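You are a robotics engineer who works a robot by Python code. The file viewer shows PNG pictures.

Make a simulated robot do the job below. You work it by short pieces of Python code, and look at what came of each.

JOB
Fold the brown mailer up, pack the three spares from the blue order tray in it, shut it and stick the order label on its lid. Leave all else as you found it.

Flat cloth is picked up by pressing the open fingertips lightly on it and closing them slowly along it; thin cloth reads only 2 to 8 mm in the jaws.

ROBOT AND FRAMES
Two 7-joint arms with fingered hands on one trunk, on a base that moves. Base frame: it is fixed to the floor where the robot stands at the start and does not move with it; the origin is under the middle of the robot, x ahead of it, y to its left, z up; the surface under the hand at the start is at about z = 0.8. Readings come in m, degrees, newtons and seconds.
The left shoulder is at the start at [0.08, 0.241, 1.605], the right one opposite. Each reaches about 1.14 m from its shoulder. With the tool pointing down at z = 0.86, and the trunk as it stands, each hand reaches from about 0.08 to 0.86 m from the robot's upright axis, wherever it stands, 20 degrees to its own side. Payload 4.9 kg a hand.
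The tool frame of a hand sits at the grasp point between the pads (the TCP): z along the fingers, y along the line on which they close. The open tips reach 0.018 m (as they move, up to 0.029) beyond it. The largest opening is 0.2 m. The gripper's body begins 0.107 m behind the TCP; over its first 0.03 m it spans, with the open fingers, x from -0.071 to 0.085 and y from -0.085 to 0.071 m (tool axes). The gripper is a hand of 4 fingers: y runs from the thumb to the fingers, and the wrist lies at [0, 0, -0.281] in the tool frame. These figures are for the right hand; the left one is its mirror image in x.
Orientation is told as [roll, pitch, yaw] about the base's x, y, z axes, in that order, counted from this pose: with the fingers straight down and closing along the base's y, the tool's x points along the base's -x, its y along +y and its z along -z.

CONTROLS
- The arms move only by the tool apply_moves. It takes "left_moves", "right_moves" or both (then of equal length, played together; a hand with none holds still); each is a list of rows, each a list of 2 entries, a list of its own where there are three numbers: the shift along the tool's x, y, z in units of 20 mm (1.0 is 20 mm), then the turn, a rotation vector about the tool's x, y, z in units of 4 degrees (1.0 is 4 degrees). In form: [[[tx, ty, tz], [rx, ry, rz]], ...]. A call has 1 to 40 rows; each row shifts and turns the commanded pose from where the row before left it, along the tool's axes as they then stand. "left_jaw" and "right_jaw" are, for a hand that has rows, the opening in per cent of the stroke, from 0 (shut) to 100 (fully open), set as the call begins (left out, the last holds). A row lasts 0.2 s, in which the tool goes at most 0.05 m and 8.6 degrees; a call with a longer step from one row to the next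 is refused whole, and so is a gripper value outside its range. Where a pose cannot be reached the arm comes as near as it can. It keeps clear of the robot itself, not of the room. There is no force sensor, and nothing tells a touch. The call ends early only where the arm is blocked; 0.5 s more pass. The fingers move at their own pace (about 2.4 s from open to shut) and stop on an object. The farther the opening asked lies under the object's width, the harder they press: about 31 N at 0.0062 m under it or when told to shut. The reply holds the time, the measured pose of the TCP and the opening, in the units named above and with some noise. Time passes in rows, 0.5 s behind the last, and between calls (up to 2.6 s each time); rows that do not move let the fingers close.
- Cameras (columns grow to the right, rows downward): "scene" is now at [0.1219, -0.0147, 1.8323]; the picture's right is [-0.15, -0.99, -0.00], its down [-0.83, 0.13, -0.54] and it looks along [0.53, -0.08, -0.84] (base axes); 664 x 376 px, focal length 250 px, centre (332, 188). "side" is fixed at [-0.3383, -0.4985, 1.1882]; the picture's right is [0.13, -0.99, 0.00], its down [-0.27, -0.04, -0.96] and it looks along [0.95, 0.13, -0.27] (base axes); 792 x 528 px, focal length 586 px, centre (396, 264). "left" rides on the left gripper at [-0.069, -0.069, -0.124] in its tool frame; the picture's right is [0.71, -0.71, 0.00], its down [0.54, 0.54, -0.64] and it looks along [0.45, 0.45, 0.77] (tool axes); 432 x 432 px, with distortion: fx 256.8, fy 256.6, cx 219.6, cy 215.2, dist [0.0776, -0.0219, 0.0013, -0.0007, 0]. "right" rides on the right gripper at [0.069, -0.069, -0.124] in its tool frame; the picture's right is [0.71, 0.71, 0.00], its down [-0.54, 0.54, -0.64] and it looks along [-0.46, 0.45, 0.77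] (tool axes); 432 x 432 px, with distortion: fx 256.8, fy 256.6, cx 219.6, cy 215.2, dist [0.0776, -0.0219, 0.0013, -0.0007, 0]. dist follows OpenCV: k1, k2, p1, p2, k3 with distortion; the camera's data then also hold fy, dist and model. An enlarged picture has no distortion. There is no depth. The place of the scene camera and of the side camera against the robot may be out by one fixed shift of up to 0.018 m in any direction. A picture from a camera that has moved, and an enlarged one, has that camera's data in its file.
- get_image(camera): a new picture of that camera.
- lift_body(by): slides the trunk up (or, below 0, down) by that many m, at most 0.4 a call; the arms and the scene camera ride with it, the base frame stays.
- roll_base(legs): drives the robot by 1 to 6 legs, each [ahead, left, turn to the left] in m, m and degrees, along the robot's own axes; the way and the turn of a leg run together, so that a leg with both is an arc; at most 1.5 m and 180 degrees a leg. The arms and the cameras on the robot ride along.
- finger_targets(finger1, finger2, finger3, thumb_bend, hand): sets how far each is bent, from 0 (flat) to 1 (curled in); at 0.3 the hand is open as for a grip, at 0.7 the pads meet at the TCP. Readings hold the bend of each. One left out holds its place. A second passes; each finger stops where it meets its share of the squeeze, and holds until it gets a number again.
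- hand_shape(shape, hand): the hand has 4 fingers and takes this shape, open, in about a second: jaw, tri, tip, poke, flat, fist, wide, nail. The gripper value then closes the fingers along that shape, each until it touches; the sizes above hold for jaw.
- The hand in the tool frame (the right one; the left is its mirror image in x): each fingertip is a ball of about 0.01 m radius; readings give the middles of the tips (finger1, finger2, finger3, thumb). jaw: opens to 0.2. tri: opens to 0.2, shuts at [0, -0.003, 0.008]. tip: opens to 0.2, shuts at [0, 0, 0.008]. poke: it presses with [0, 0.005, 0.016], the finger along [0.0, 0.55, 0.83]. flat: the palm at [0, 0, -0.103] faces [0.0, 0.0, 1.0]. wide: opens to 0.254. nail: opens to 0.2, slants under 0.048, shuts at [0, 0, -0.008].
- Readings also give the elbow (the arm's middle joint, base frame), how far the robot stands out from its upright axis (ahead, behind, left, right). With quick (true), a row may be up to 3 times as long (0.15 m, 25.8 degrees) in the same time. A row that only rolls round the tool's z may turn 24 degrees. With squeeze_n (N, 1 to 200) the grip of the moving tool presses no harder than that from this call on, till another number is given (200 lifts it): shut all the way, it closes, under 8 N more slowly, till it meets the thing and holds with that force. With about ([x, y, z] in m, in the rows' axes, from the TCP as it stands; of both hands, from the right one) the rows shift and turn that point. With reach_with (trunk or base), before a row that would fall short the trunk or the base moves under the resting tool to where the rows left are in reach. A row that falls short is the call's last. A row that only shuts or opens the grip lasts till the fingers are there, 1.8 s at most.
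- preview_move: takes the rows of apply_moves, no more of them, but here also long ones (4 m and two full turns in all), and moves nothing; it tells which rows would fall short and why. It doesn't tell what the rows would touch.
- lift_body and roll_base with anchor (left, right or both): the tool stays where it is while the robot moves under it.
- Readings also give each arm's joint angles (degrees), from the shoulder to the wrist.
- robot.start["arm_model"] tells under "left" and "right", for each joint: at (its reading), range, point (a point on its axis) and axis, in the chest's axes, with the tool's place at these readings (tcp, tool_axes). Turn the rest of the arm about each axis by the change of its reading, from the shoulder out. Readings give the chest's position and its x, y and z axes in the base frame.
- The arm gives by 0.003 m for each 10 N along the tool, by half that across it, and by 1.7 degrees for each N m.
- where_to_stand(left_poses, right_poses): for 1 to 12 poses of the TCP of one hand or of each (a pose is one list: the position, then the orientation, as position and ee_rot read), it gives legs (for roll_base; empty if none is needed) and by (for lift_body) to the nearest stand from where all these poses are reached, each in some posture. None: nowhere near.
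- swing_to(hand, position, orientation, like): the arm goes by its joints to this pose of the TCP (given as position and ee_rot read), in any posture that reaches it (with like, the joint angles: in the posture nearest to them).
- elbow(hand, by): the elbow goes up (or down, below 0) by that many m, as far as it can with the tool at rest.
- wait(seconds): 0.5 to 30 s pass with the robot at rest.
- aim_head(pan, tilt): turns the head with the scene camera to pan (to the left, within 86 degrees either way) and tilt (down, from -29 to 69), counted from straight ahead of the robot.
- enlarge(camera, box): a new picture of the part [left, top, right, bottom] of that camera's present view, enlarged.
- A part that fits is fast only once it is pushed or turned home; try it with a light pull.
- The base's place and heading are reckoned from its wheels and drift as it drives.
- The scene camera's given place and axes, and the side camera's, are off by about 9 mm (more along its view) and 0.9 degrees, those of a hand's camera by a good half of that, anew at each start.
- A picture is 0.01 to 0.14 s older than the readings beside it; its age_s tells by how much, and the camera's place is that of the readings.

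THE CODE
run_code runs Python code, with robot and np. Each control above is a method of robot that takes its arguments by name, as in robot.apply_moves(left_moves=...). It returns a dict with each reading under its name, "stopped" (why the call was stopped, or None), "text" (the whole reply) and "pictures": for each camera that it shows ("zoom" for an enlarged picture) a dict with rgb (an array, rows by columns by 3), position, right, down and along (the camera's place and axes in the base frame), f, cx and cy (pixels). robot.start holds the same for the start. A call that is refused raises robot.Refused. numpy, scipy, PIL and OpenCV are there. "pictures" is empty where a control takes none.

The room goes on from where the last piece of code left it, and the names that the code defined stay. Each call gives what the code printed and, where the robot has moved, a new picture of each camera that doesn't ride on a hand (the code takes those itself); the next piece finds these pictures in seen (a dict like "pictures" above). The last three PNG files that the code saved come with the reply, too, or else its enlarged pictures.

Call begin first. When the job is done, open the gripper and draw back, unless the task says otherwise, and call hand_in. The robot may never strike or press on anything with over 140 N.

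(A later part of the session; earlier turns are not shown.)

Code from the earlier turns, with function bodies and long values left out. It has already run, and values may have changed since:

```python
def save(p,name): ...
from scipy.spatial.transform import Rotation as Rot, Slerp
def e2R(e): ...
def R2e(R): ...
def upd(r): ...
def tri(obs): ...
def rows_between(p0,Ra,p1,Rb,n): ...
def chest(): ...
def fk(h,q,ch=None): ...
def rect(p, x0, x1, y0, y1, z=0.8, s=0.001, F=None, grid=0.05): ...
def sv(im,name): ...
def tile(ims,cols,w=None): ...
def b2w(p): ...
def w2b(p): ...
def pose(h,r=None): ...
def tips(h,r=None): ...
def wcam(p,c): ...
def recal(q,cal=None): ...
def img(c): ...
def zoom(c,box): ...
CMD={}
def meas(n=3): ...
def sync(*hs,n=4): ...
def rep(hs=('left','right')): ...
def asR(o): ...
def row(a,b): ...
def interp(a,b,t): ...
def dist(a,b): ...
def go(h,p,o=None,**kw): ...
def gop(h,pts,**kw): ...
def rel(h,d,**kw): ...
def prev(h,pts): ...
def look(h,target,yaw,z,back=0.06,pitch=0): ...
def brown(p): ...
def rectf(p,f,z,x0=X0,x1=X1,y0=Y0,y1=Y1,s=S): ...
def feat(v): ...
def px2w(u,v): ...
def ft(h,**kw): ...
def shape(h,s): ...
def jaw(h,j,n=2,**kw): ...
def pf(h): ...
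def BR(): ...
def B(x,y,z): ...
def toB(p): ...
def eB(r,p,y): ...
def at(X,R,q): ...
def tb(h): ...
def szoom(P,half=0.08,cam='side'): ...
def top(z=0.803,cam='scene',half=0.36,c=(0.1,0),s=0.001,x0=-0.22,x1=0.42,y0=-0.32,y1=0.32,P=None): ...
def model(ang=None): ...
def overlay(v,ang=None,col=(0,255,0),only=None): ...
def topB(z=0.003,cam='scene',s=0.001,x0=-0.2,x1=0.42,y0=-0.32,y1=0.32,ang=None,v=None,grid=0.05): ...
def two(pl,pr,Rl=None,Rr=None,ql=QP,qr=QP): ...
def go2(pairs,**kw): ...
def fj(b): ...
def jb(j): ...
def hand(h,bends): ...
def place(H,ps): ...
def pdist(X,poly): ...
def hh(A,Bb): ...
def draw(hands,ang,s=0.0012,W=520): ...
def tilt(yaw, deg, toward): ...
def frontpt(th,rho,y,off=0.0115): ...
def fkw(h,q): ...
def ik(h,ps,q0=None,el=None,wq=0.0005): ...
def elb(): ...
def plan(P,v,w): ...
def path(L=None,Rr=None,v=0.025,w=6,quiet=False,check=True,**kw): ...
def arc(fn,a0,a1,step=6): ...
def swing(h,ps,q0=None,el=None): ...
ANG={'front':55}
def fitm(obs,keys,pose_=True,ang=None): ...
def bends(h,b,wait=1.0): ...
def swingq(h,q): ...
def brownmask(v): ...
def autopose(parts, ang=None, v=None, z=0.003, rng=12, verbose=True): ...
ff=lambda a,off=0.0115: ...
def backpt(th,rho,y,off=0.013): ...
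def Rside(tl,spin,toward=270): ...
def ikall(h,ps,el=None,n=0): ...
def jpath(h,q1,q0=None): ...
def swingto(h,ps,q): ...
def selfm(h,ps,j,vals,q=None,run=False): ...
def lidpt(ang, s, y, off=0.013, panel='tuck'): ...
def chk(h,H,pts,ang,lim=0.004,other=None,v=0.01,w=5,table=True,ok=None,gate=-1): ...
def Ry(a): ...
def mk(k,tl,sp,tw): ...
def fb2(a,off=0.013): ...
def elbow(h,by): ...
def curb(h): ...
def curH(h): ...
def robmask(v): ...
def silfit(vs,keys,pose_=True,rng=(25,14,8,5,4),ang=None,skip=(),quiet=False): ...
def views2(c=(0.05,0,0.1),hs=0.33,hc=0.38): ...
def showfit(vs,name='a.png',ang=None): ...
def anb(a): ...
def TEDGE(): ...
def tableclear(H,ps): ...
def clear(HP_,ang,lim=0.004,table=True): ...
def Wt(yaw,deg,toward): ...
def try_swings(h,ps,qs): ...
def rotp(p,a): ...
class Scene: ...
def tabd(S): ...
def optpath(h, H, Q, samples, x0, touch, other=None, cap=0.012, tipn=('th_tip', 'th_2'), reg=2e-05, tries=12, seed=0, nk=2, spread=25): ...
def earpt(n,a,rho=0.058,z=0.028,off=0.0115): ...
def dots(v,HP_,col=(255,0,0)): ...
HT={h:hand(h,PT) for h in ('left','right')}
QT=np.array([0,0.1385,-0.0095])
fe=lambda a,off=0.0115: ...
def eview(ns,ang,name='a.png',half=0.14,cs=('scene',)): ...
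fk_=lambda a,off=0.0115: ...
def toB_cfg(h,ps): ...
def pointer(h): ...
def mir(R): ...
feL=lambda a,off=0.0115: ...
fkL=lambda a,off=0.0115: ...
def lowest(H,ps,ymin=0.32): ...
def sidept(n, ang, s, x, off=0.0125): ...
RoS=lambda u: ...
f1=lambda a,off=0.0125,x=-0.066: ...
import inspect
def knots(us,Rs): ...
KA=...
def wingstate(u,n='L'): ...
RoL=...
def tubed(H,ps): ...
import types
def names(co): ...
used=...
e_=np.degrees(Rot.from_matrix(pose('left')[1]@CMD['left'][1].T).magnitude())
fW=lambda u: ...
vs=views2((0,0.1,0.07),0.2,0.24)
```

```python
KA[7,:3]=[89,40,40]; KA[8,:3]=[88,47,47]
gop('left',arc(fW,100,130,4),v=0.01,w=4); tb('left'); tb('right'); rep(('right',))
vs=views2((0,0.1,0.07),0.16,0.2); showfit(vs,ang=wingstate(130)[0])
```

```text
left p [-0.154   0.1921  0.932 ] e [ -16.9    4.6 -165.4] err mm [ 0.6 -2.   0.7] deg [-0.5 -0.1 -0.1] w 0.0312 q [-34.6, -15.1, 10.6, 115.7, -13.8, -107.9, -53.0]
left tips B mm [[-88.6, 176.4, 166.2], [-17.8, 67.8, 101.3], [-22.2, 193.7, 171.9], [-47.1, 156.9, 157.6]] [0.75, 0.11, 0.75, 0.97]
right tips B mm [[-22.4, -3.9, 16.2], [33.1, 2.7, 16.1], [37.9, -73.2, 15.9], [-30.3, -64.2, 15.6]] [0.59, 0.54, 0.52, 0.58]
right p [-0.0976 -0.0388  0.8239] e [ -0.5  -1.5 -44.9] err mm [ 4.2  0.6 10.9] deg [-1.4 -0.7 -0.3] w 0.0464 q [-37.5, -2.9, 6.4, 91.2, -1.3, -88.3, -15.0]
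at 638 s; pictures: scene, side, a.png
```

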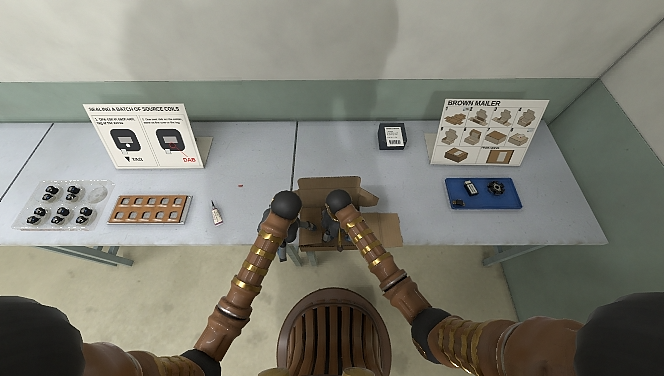

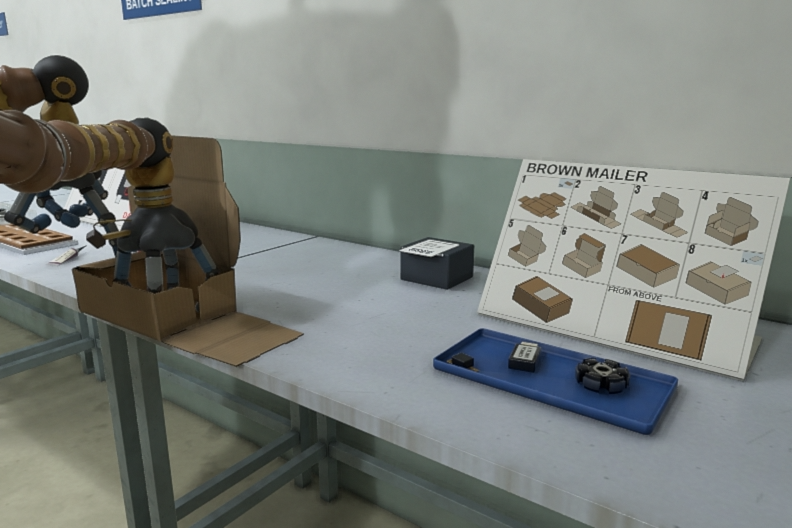

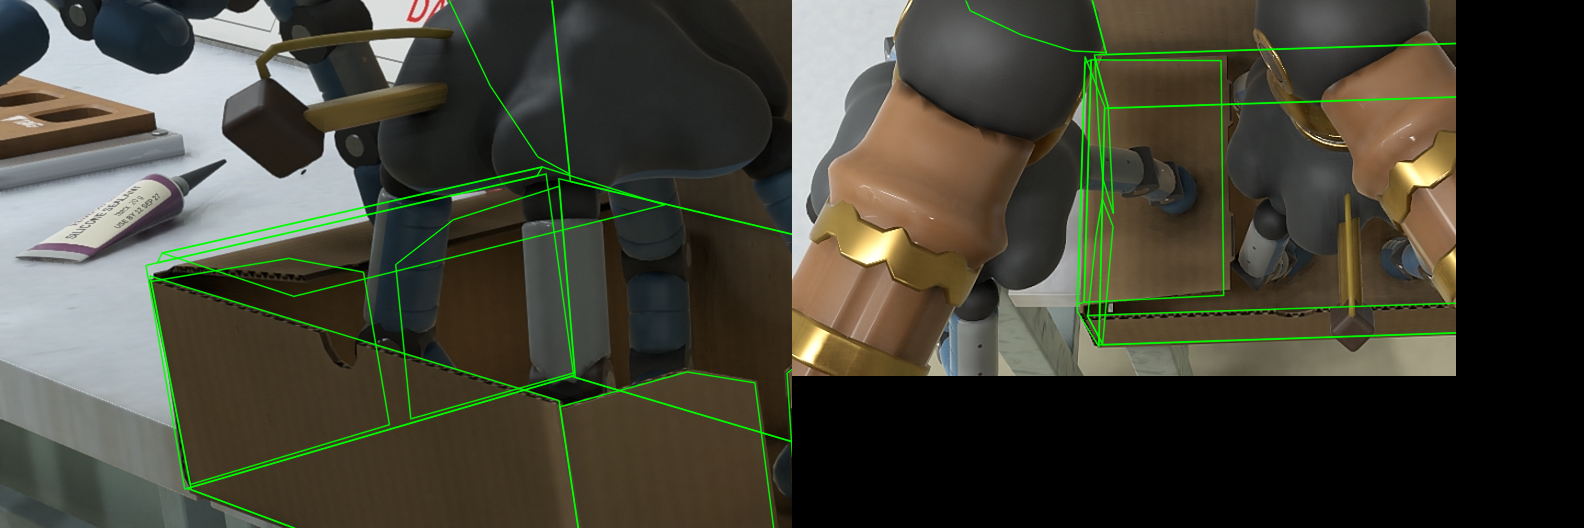

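```python
def wp(s_,tt,ss=88,x_=-0.02,n='L'):
    an={**ANG,'s'+n:ss,'t'+n:tt/2,'i'+n:tt/2}; return an,sidept(n,an,s_,x_)
Rn=tilt(-165,22,270)
pts=[]
for tt in (104,114,124,134):
    an,P=wp(0.258,tt); ps=at(P+[0,0,-0.002],Rn,QT); pts.append(ps); H_=place(HT['left'],ps)
    print(tt,toB(P).round(3),clear(H_,an,0.008),hh(H_,curH('right')))
gop('left',pts,v=0.006,w=3); tb('left'); tb('right')
vs=views2((0,0.1,0.07),0.16,0.2); showfit(vs,ang=an)
```

```text
104 [-0.02   0.067  0.09 ] {'f2_2/iL': 6, 'f2_tip/iL': -1} (31, 'f2_1', 'palm')
114 [-0.02   0.067  0.08 ] {'f2_2/iL': 6, 'f2_tip/iL': 0} (33, 'f2_2', 'f1_0')
124 [-0.02   0.069  0.071] {'f2_2/iL': 6, 'f2_tip/iL': 0} (34, 'f2_2', 'f1_0')
134 [-0.02   0.072  0.063] {'f2_2/iL': 5, 'f2_tip/iL': 0} (37, 'f2_2', 'f1_0')
left p [-0.1521  0.1937  0.9028] e [ -20.6    5.3 -165.9] err mm [ 2.5 -1.5  0.8] deg [-0.8  0.1 -0.3] w 0.0313 q [-35.6, -14.2, 9.4, 110.1, -17.2, -105.5, -50.8]
left tips B mm [[-86.7, 175.9, 135.8], [-17.1, 70.2, 62.8], [-20.1, 192.5, 142.3], [-45.6, 156.8, 128.1]] [0.75, 0.1, 0.75, 0.95]
right tips B mm [[-23.0, -5.2, 14.5], [32.3, -0.2, 13.8], [34.8, -71.3, 14.5], [-31.1, -66.0, 14.2]] [0.6, 0.55, 0.54, 0.56]
at 640 s; pictures: scene, side, a.png
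```

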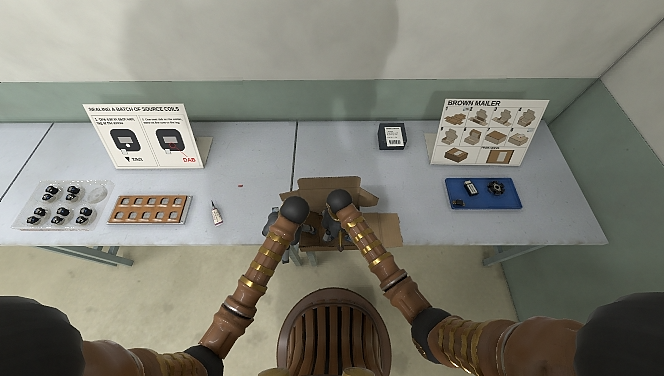

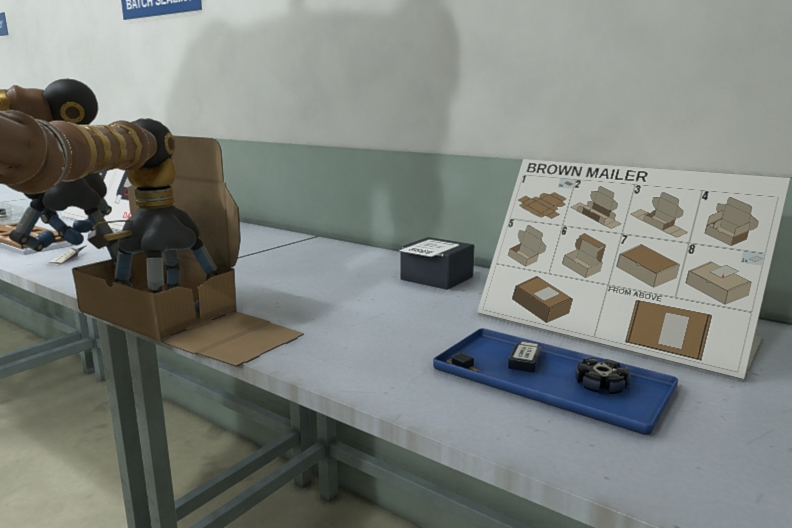

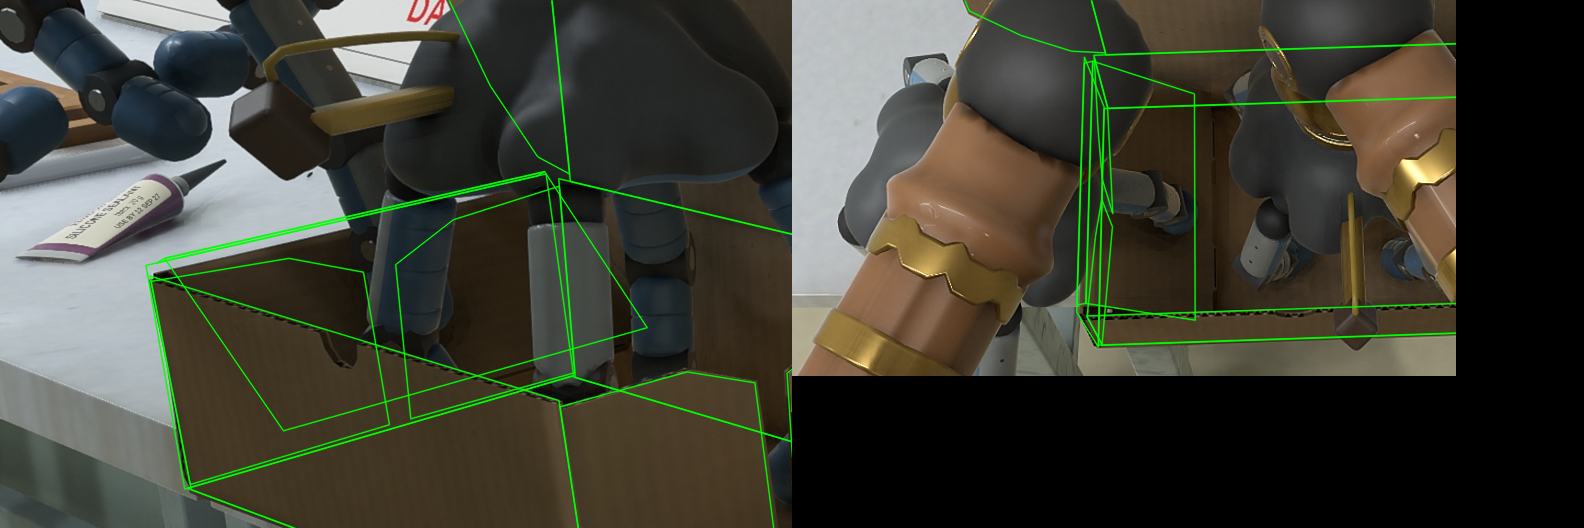

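```python
pts=[at(wp(0.258,tt)[1],Rn,QT) for tt in (124,114,104,94)]+[at(B(-0.02,0.08,0.115),Rn,QT),at(B(-0.02,0.10,0.14),RoL(115),QT),at(B(-0.02,0.13,0.18),RoL(100),QT)]
gop('left',pts,v=0.01,w=4)
upd(robot.wait(seconds=1))
ANG.update(sL=62,tL=43,iL=43)
vs=views2((0,0.1,0.07),0.2,0.22)
silfit(vs,['sL','iL'],pose_=False); showfit(vs)
```

```text
left p [-0.1545  0.2603  0.989 ] e [  -7.8    2.  -164.7] err mm [ 0.5  1.3 -0.2] deg [0.  0.1 0.1] w 0.0313 q [-27.0, -17.9, 19.6, 126.5, -2.3, -111.0, -66.1]
fit o [-0.0974 -0.0044] yaw 0.39 {'front': 88, 'back': 88.1, 'lid': 1.2, 'fR': 25.9, 'eFR': 94, 'eBR': 94, 'eFL': 94, 'eBL': 94, 'sL': 66.0, 'tL': 43, 'iL': 37.8} n 77 med px 1.3
at 646 s; pictures: scene, side, a.png
```

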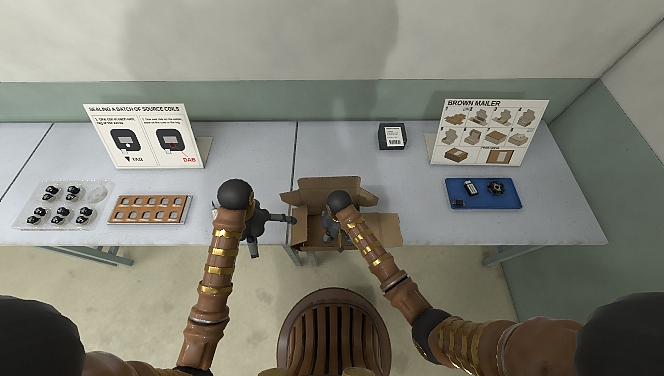

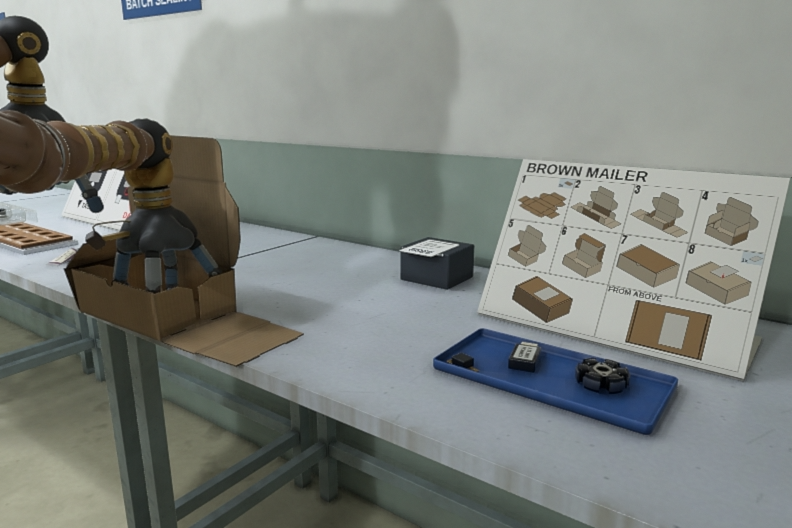

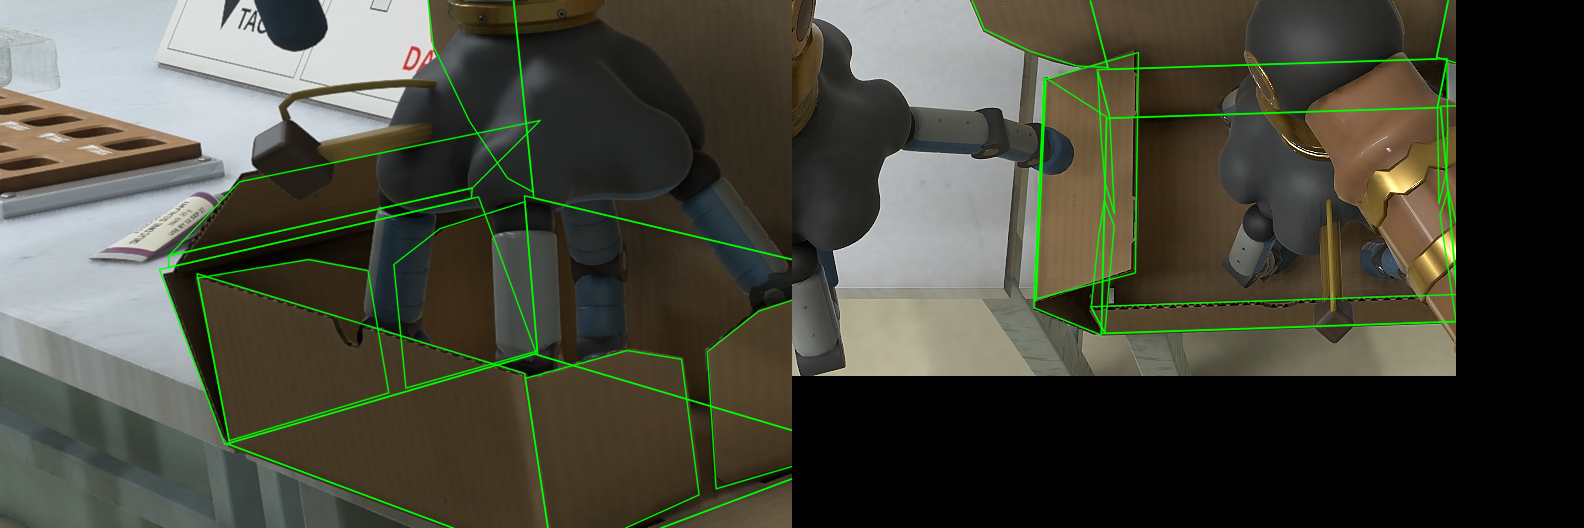

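```python
shape('left','jaw'); jaw('left',47,n=8); pf('left')
def crimp(n,ss,tt,d_,tl=None,D=None,trail=None,x_=0.0):
    # returns pose, jaw%, angles; leading tips on inner wall at d_ from its hinge
    sy=1 if n=='L' else -1
    an={**ANG,'s'+n:ss,'t'+n:tt/2,'i'+n:tt/2}
    l=toB(sidept(n,an,0.2085+d_,0,0.0115))[1:]*[sy,1]
    if trail is not None:
        e=l-np.array(trail); D=np.linalg.norm(e); tl=np.degrees(np.arctan2(e[1],-e[0]))
    c=l+D/2*np.array([np.cos(np.radians(tl)),-np.sin(np.radians(tl))])
    R=tilt(-135 if n=='L' else -45,tl,90 if n=='L' else 270)
    return at(B(x_,sy*c[0],c[1]),R,[0,0,0.008]),(D/2**.5-0.01)*1000,an,tl
STEPS=[dict(ss=66,tt=83,d_=0.046,tl=30,D=0.08),dict(ss=78,tt=85,d_=0.046,tl=30,D=0.08),dict(ss=88,tt=88,d_=0.046,tl=30,D=0.08),
 dict(ss=90,tt=100,d_=0.046,trail=(0.134,0.060)),dict(ss=90,tt=115,d_=0.046,trail=(0.1325,0.058)),dict(ss=90,tt=130,d_=0.046,trail=(0.132,0.056)),dict(ss=90,tt=143,d_=0.047,trail=(0.1315,0.051)),
 dict(ss=90,tt=155,d_=0.048,trail=(0.1315,0.045)),dict(ss=90,tt=167,d_=0.048,trail=(0.1315,0.040)),dict(ss=90,tt=180,d_=0.048,trail=(0.1315,0.036))]
PR=curH('right')
for s_ in STEPS:
    ps,j,an,tl=crimp('L',x_=-0.003,**s_); H_=place(hand('left',[jb(j)]*4),ps); q,d,el=ik('left',ps)
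    print(s_['ss'],s_['tt'],'jaw %.0f tilt %.0f'%(j,tl),toB(ps[0]).round(3),clear(H_,an,0.006),hh(H_,PR),q.round(0),np.round(d,3))
```

```text
jaw [0.51, 0.51, 0.51, 0.51] [[-0.0568, 0.0002, 0.0075], [0.0007, 0.056, 0.0077], [0.056, -0.0007, 0.0087], [0.0004, -0.0563, 0.008]] 0.0932
66 83 jaw 47 tilt 30 [-0.003  0.157  0.103] {'f1_2/iL': 6, 'f1_tip/iL': 0, 'f2_2/iL': 6, 'f2_tip/iL': 0} (81, 'f2_tip', 'f2_0') [-15. -11.  20. 104.  34. -95. -46.] [0. 0.]
78 85 jaw 47 tilt 30 [-0.003  0.132  0.099] {'f1_tip/iL': 0, 'f2_tip/iL': 0} (56, 'f2_tip', 'f2_0') [-16. -12.  18. 104.  33. -93. -43.] [0. 0.]
88 88 jaw 47 tilt 30 [-0.003  0.112  0.09 ] {'f1_tip/iL': 0, 'f2_tip/iL': 0} (36, 'f2_tip', 'f2_0') [-17. -12.  16. 103.  33. -90. -41.] [0. 0.]
90 100 jaw 42 tilt 25 [-0.003  0.104  0.083] {'f3_tip/sL': 3, 'th_tip/sL': 3, 'f1_2/iL': 6, 'f1_tip/iL': 0, 'f2_2/iL': 6, 'f2_tip/iL': 0} (29, 'f2_tip', 'f2_0') [-19. -11.  14. 103.  28. -89. -38.] [0. 0.]
90 115 jaw 38 tilt 17 [-0.003  0.103  0.076] {'f3_2/sL': 4, 'f3_tip/sL': 1, 'th_2/sL': 4, 'th_tip/sL': 1, 'f1_2/iL': 5, 'f1_tip/iL': 0, 'f2_2/iL': 5, 'f2_tip/iL': 0} (27, 'f2_2', 'f2_0') [-22. -11.  12. 104.  19. -90. -33.] [0. 0.]
90 130 jaw 33 tilt 9 [-0.003  0.103  0.069] {'f3_2/sL': 3, 'f3_tip/sL': 1, 'th_2/sL': 3, 'th_tip/sL': 1, 'f1_2/iL': 5, 'f1_tip/iL': 0, 'f2_2/iL': 5, 'f2_tip/iL': 0} (23, 'f2_1', 'f2_0') [-26. -10.  10. 103.  11. -91. -28.] [0. 0.]
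90 143 jaw 29 tilt 4 [-0.003  0.105  0.061] {'th_tip/eFL': 6, 'f3_2/sL': 2, 'f3_tip/sL': 0, 'th_2/sL': 2, 'th_tip/sL': 0, 'f1_2/iL': 5, 'f1_tip/iL': 0, 'f2_2/iL': 5, 'f2_tip/iL': 0} (18, 'f2_1', 'f2_0') [-28.  -9.  10. 102.   6. -92. -25.] [0. 0.]
90 155 jaw 24 tilt 2 [-0.003  0.108  0.054] {'f3_2/sL': 2, 'f3_tip/sL': 0, 'th_2/sL': 2, 'th_tip/sL': 0, 'f1_2/iL': 4, 'f1_tip/iL': 0, 'f2_2/iL': 4, 'f2_tip/iL': 0} (18, 'f2_1', 'f2_0') [-28.  -8.   9. 101.   3. -92. -24.] [0. 0.]
90 167 jaw 18 tilt 1 [-0.003  0.112  0.048] {'f3_2/sL': 2, 'f3_tip/sL': 0, 'th_2/sL': 2, 'th_tip/sL': 0, 'f1_2/iL': 3, 'f1_tip/iL': 0, 'f2_2/iL': 3, 'f2_tip/iL': 0} (20, 'palm', 'palm') [-29.  -8.   9. 100.   2. -92. -24.] [0. 0.]
90 180 jaw 11 tilt 0 [-0.003  0.117  0.044] {'f1_2/eFL': 1, 'f1_tip/eFL': -1, 'f2_2/eBL': 1, 'f2_tip/eBL': -1, 'f3_2/sL': 2, 'f3_tip/sL': 0, 'th_2/sL': 2, 'th_tip/sL': 0, 'f1_2/iL': 2, 'f1_tip/iL': 0, 'f2_2/iL': 2, 'f2_tip/iL': 0} (23, 'palm', 'palm') [-29.  -8.   9.  99.   1. -91. -24.] [0. 0.]
at 650 s; pictures: scene, side
```

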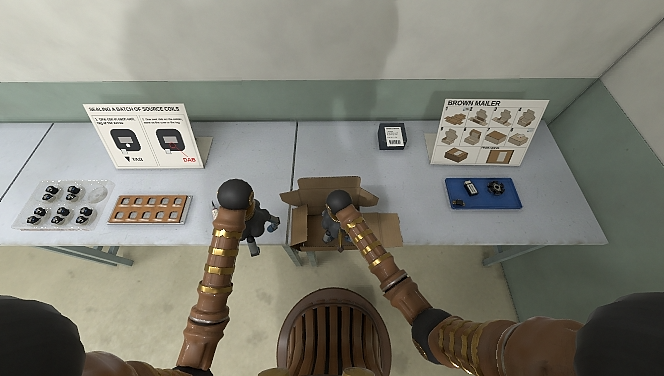

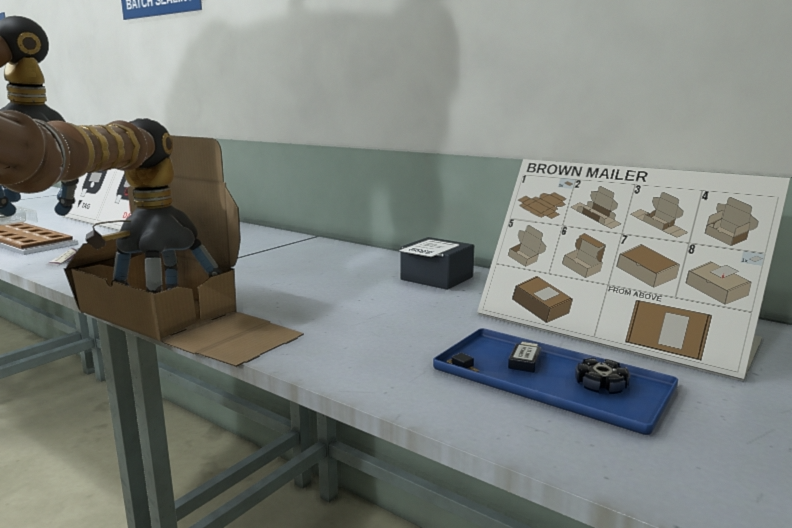

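```python
ps0,j0,an0,_=crimp('L',x_=-0.003,**STEPS[0])
up=(ps0[0]+BR()@[0,0.02,0.05],ps0[1])
pts=[up,(ps0[0]+BR()@[0,0.004,0.008],ps0[1])]
chk('left',hand('left',[jb(47)]*4),pts,ANG,other=PR,ok=())
gop('left',pts,quiet=True)
def runsteps(n,i0,i1,x_=-0.003,dy=0,dz=0):
    h='left' if n=='L' else 'right'
    for s_ in STEPS[i0:i1]:
        ps,j,an,tl=crimp(n,x_=x_,**s_)
        gop(h,[(ps[0]+BR()@[0,dy,dz],ps[1])],v=0.005,w=3,jaw=float(round(j,1)),quiet=True)
        print(s_['tt'],round(j),end=' '); tb(h)
    return an
an=runsteps('L',0,6); rep(('left','right'))
vs=views2((0,0.1,0.07),0.16,0.2); showfit(vs,ang=an); save(img('left'),'b.png'); save(img('right'),'c.png')
```

```text
chk {} (86, 'f1_2', 'palm')
83 47 left tips B mm [[-42.1, 117.7, 114.9], [38.0, 118.3, 114.1], [37.3, 186.3, 73.4], [-41.3, 187.0, 74.1]] [0.51, 0.51, 0.51, 0.51]
85 47 left tips B mm [[-42.9, 92.9, 112.5], [37.2, 93.6, 111.8], [36.4, 161.7, 71.2], [-42.2, 162.2, 71.8]] [0.51, 0.51, 0.51, 0.51]
88 47 left tips B mm [[-42.1, 72.4, 104.3], [37.4, 72.7, 104.2], [37.2, 141.2, 63.0], [-41.4, 141.8, 63.6]] [0.51, 0.51, 0.51, 0.51]
100 42 left tips B mm [[-38.6, 67.1, 93.9], [34.4, 68.2, 93.2], [34.1, 133.8, 61.4], [-37.8, 133.5, 62.3]] [0.53, 0.54, 0.53, 0.54]
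115 38 left tips B mm [[-27.1, 74.0, 79.2], [26.5, 75.0, 79.1], [29.0, 130.4, 60.6], [-30.5, 129.4, 60.4]] [0.59, 0.59, 0.57, 0.56]
130 33 left tips B mm [[-27.8, 75.9, 70.5], [25.2, 75.9, 69.8], [23.6, 130.2, 61.3], [-28.6, 129.6, 60.3]] [0.59, 0.59, 0.59, 0.57]
left p [-0.0994  0.099   0.872 ] e [   6.7   -6.3 -134.8] err mm [1.7 0.2 3.2] deg [ 0.1 -0.3  0.2] w 0.0634 q [-21.0, -9.9, 6.6, 104.3, 9.9, -91.6, -28.4]
right p [-0.1014 -0.0396  0.8215] e [ -1.3  -1.  -44.7] err mm [ 0.5 -0.3  8.5] deg [-1.6  0.2 -0.1] w 0.0455 q [-37.4, -2.5, 6.6, 90.7, -0.9, -89.2, -15.5]
at 660 s; pictures: scene, side, a.png, b.png, c.png
```

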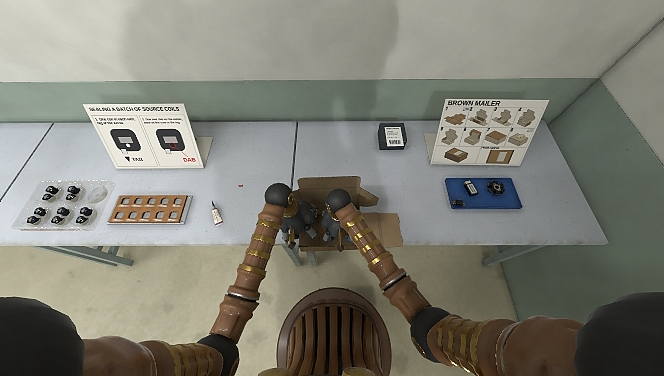

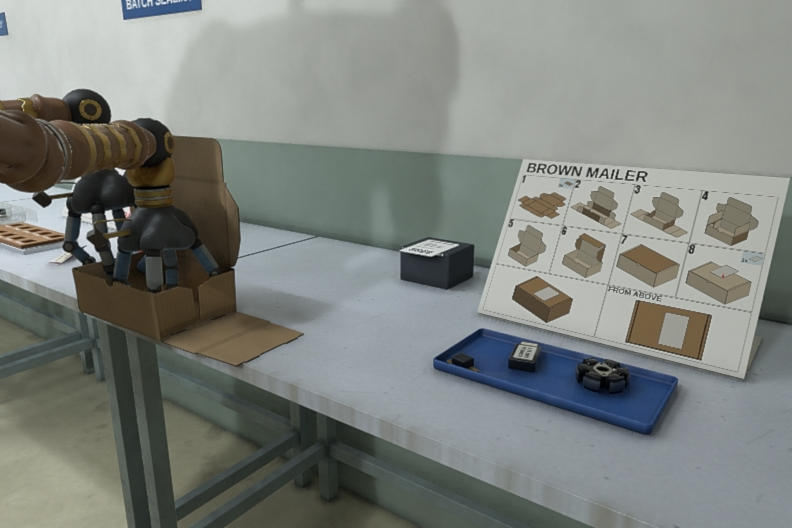

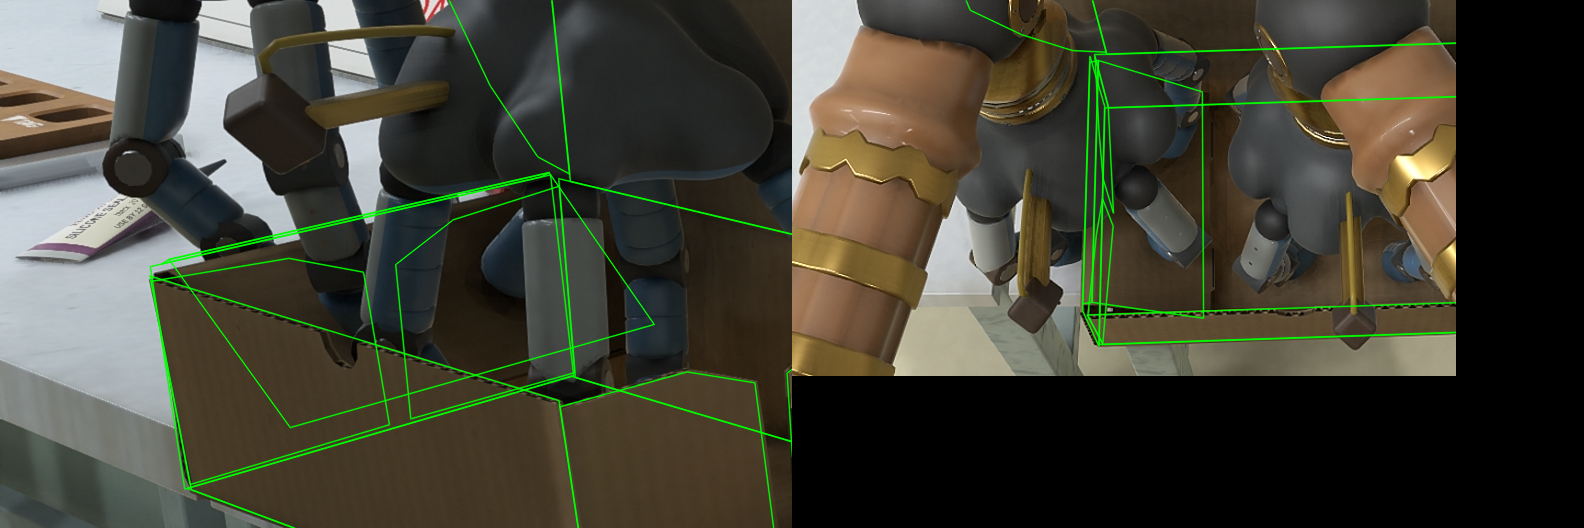

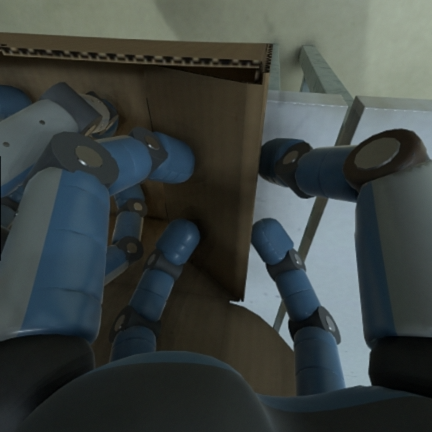

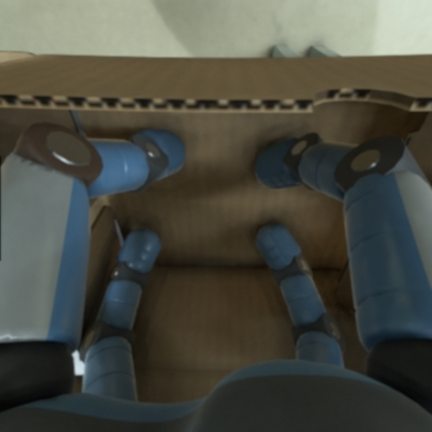

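```python
an=runsteps('L',6,9); rep(('left','right'))
vs=views2((0,0.1,0.07),0.16,0.2); showfit(vs,ang=an); save(img('left'),'b.png')
```

```text
143 29 left tips B mm [[-13.4, 96.4, 64.5], [6.9, 96.2, 64.1], [10.6, 127.9, 58.4], [-22.7, 128.3, 57.0]] [0.71, 0.71, 0.66, 0.6]
155 24 left tips B mm [[-10.0, 94.3, 60.9], [8.2, 95.2, 58.6], [12.5, 127.8, 56.1], [-19.6, 127.7, 53.6]] [0.7, 0.7, 0.67, 0.61]
167 18 left tips B mm [[-8.1, 95.3, 60.6], [6.9, 95.6, 59.2], [9.7, 130.3, 56.6], [-18.0, 128.4, 53.9]] [0.71, 0.71, 0.69, 0.61]
left p [-0.0985  0.1068  0.8587] e [   1.2   -0.6 -134.8] err mm [ 2.7 -0.7 10.5] deg [-0.5 -0.4 -0.2] w 0.0476 q [-23.0, -8.5, 4.7, 101.7, 1.9, -92.5, -25.5]
right p [-0.1008 -0.0411  0.822 ] e [ -1.2  -1.  -44.7] err mm [ 1.1 -1.8  9. ] deg [-1.6  0.1 -0.1] w 0.0452 q [-37.4, -2.5, 6.6, 90.6, -0.9, -89.1, -15.6]
at 663 s; pictures: scene, side, a.png, b.png
```

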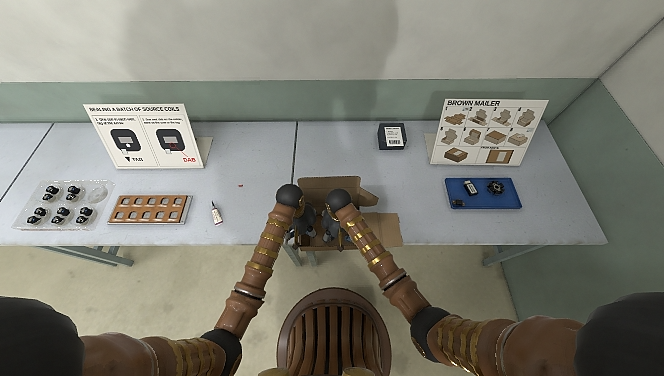

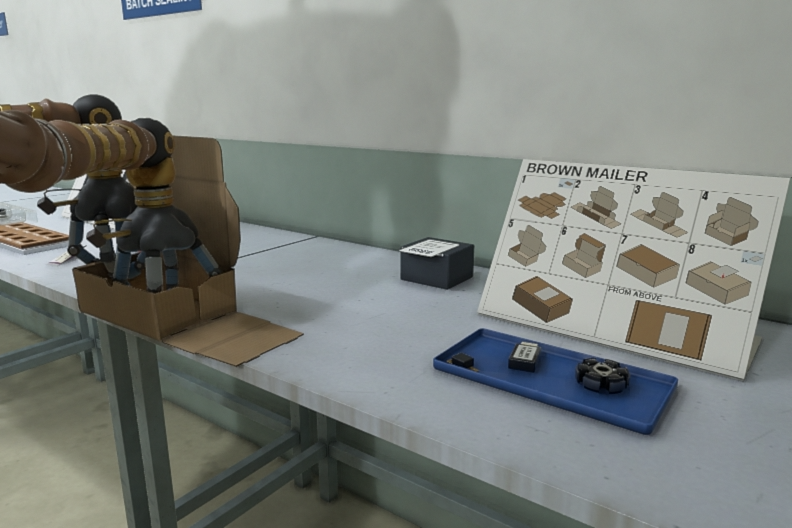

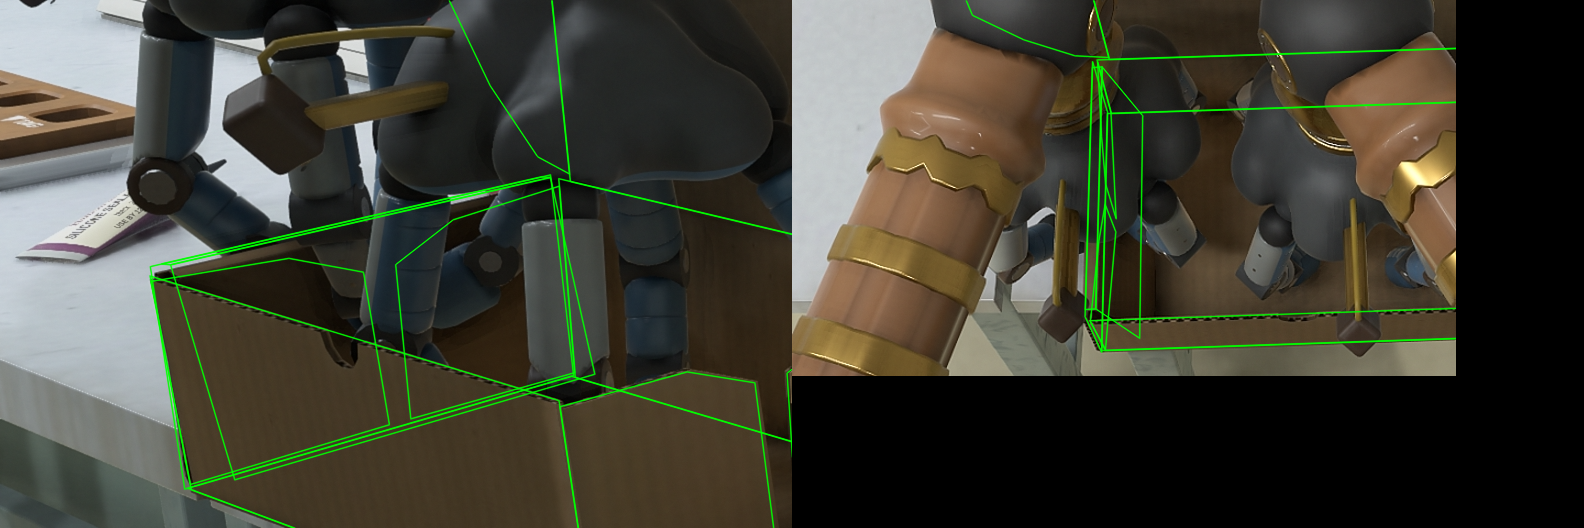

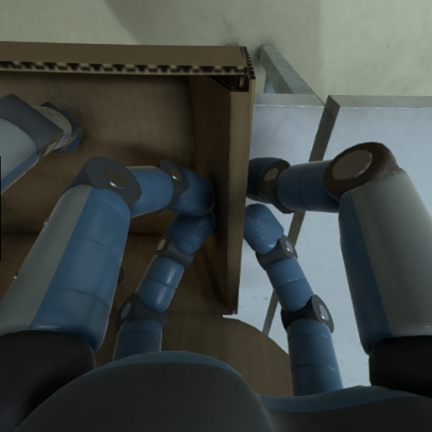

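```python
RD=tilt(-135,0,90)
def dg(y_,z_,R=None,x_=-0.003): return at(B(x_,y_,z_),RD if R is None else R,[0,0,0.008])
gop('left',[dg(0.111,0.050)],v=0.005,quiet=True)
gop('left',[dg(0.108,0.050)],jaw=27,quiet=True); jaw('left',27,n=3); tb('left')
gop('left',[dg(0.107,0.030)],v=0.005); tb('left')
vs=views2((0,0.1,0.07),0.16,0.2); showfit(vs,ang={**ANG,'sL':90,'tL':78,'iL':78}); save(img('left'),'b.png')
```

```text
left tips B mm [[-27.9, 81.5, 51.1], [24.8, 81.5, 49.8], [23.8, 133.9, 51.6], [-28.5, 134.0, 50.2]] [0.6, 0.59, 0.59, 0.59]
left p [-0.1008  0.101   0.8392] e [   0.2   -0.1 -134.7] err mm [ 0.3 -1.6  1.2] deg [-0.2 -0.1 -0.1] w 0.053 q [-23.4, -8.2, 3.8, 98.7, 0.7, -90.4, -23.9]
left tips B mm [[-28.5, 79.6, 31.4], [24.1, 79.6, 30.1], [23.1, 131.9, 31.9], [-29.2, 132.1, 30.5]] [0.59, 0.59, 0.59, 0.59]
at 667 s; pictures: scene, side, a.png, b.png
```

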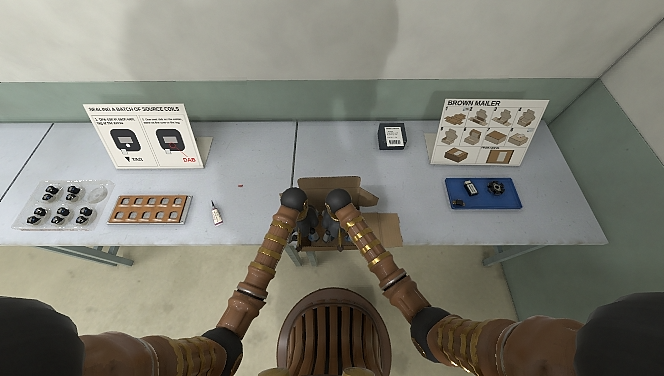

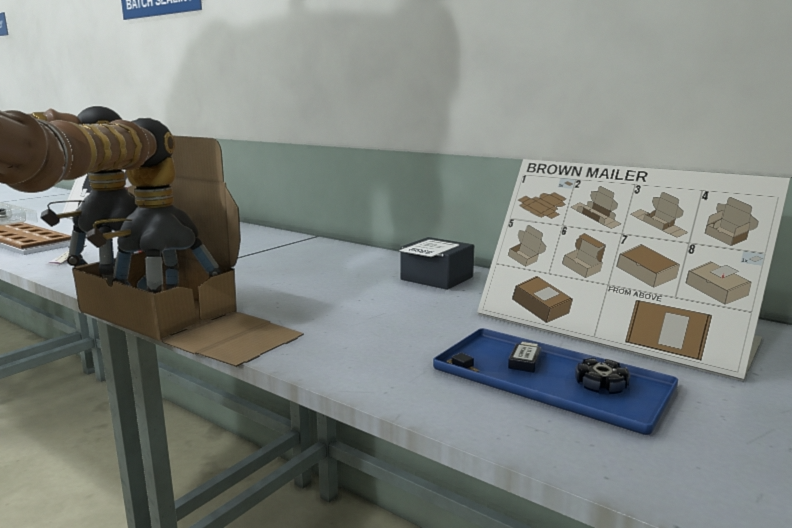

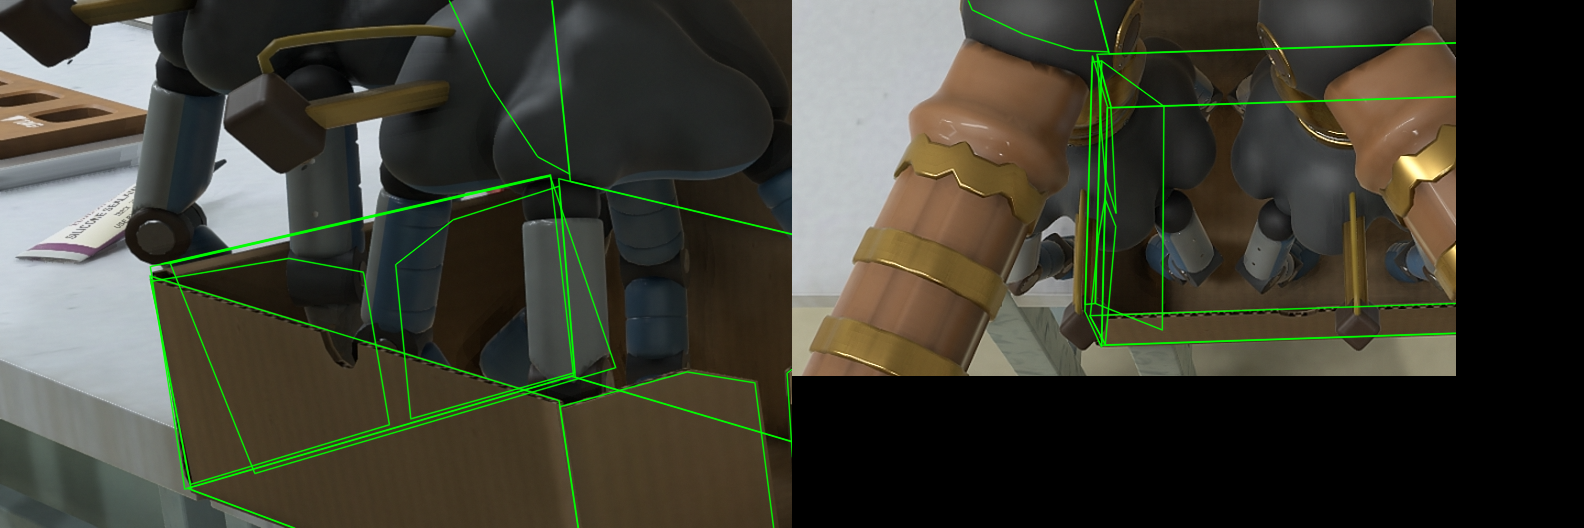

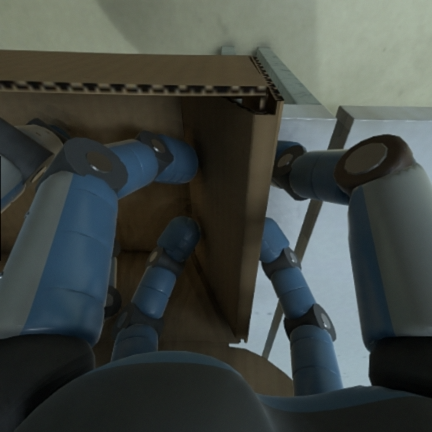

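```python
gop('left',[dg(0.114,0.030)],v=0.004,quiet=True)
gop('left',[dg(0.118,0.030)],v=0.004,jaw=5); jaw('left',5,n=4); tb('left'); pf('left'); rep(('left','right'))
vs=views2((0,0.1,0.07),0.16,0.2); showfit(vs,ang={**ANG,'sL':90,'tL':90,'iL':90}); save(img('left'),'b.png')
```

```text
left p [-0.1014  0.112   0.8395] e [   0.2   -0.1 -134.8] err mm [-0.2 -1.6  1.5] deg [-0.2 -0.1 -0.2] w 0.0277 q [-22.9, -8.7, 4.6, 99.1, 0.9, -90.3, -25.4]
left tips B mm [[-11.0, 105.2, 36.2], [5.7, 104.3, 36.3], [2.9, 128.5, 32.3], [-11.0, 128.4, 31.2]] [0.7, 0.7, 0.72, 0.67]
jaw [0.7, 0.7, 0.72, 0.67] [[-0.0166, 0.0049, -0.0002], [-0.0054, 0.0174, -0.0003], [0.0097, -0.0017, 0.0037], [-0.0002, -0.0115, 0.0048]] 0.0242
left p [-0.101  0.116  0.836] e [  -0.1    0.  -134.6] err mm [ 0.2  2.4 -2. ] deg [0.1 0.1 0. ] w 0.0242 q [-22.8, -8.8, 4.8, 98.9, 0.6, -90.2, -25.5]
right p [-0.1005 -0.0409  0.8226] e [ -1.2  -1.1 -44.8] err mm [ 1.4 -1.5  9.6] deg [-1.6  0.1 -0.2] w 0.0455 q [-37.4, -2.6, 6.6, 90.8, -1.0, -89.2, -15.4]
at 670 s; pictures: scene, side, a.png, b.png
```

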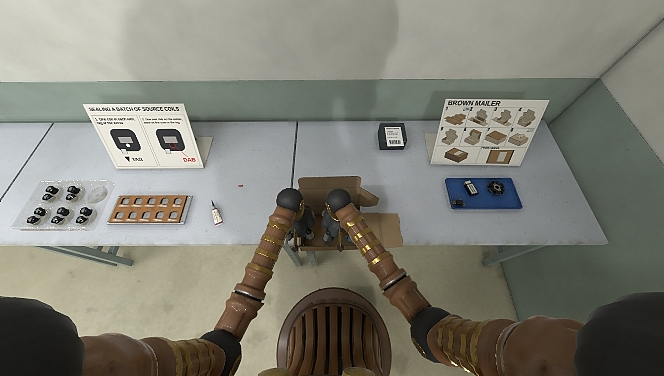

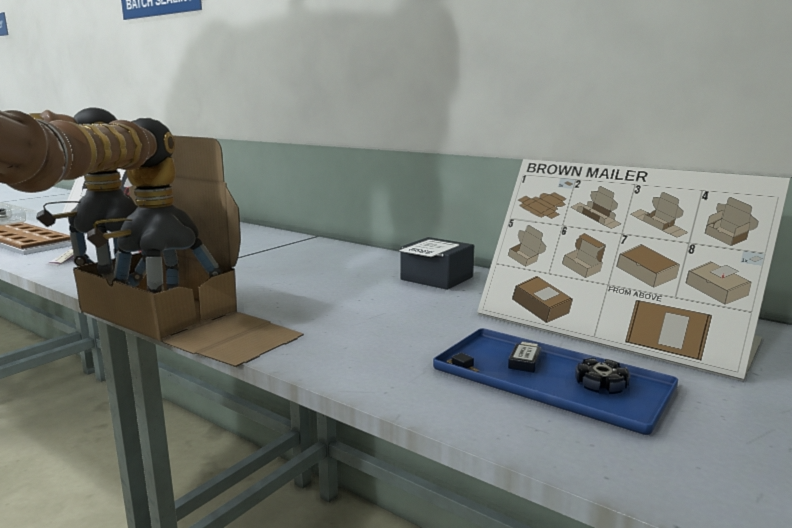

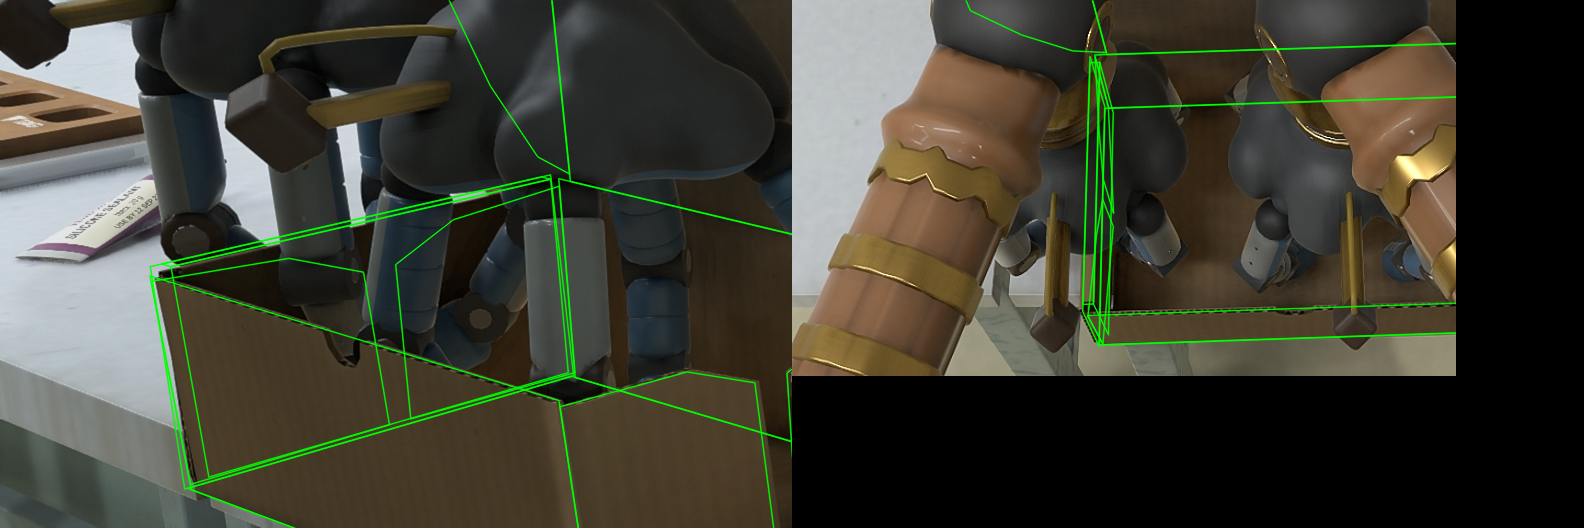

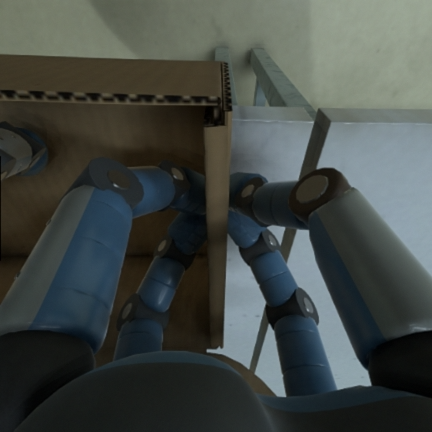

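```python
gop('left',[dg(0.118,0.027)],v=0.004,quiet=True)
jaw('left',28,n=5); tb('left'); upd(robot.wait(seconds=1))
vs=views2((0,0.1,0.07),0.16,0.2); showfit(vs,ang={**ANG,'sL':90,'tL':90,'iL':90}); save(img('left'),'b.png')
```

```text
left tips B mm [[-29.0, 90.9, 29.7], [25.7, 90.3, 28.7], [25.9, 144.7, 29.3], [-28.6, 145.2, 27.6]] [0.59, 0.59, 0.59, 0.58]
at 674 s; pictures: scene, side, a.png, b.png
```

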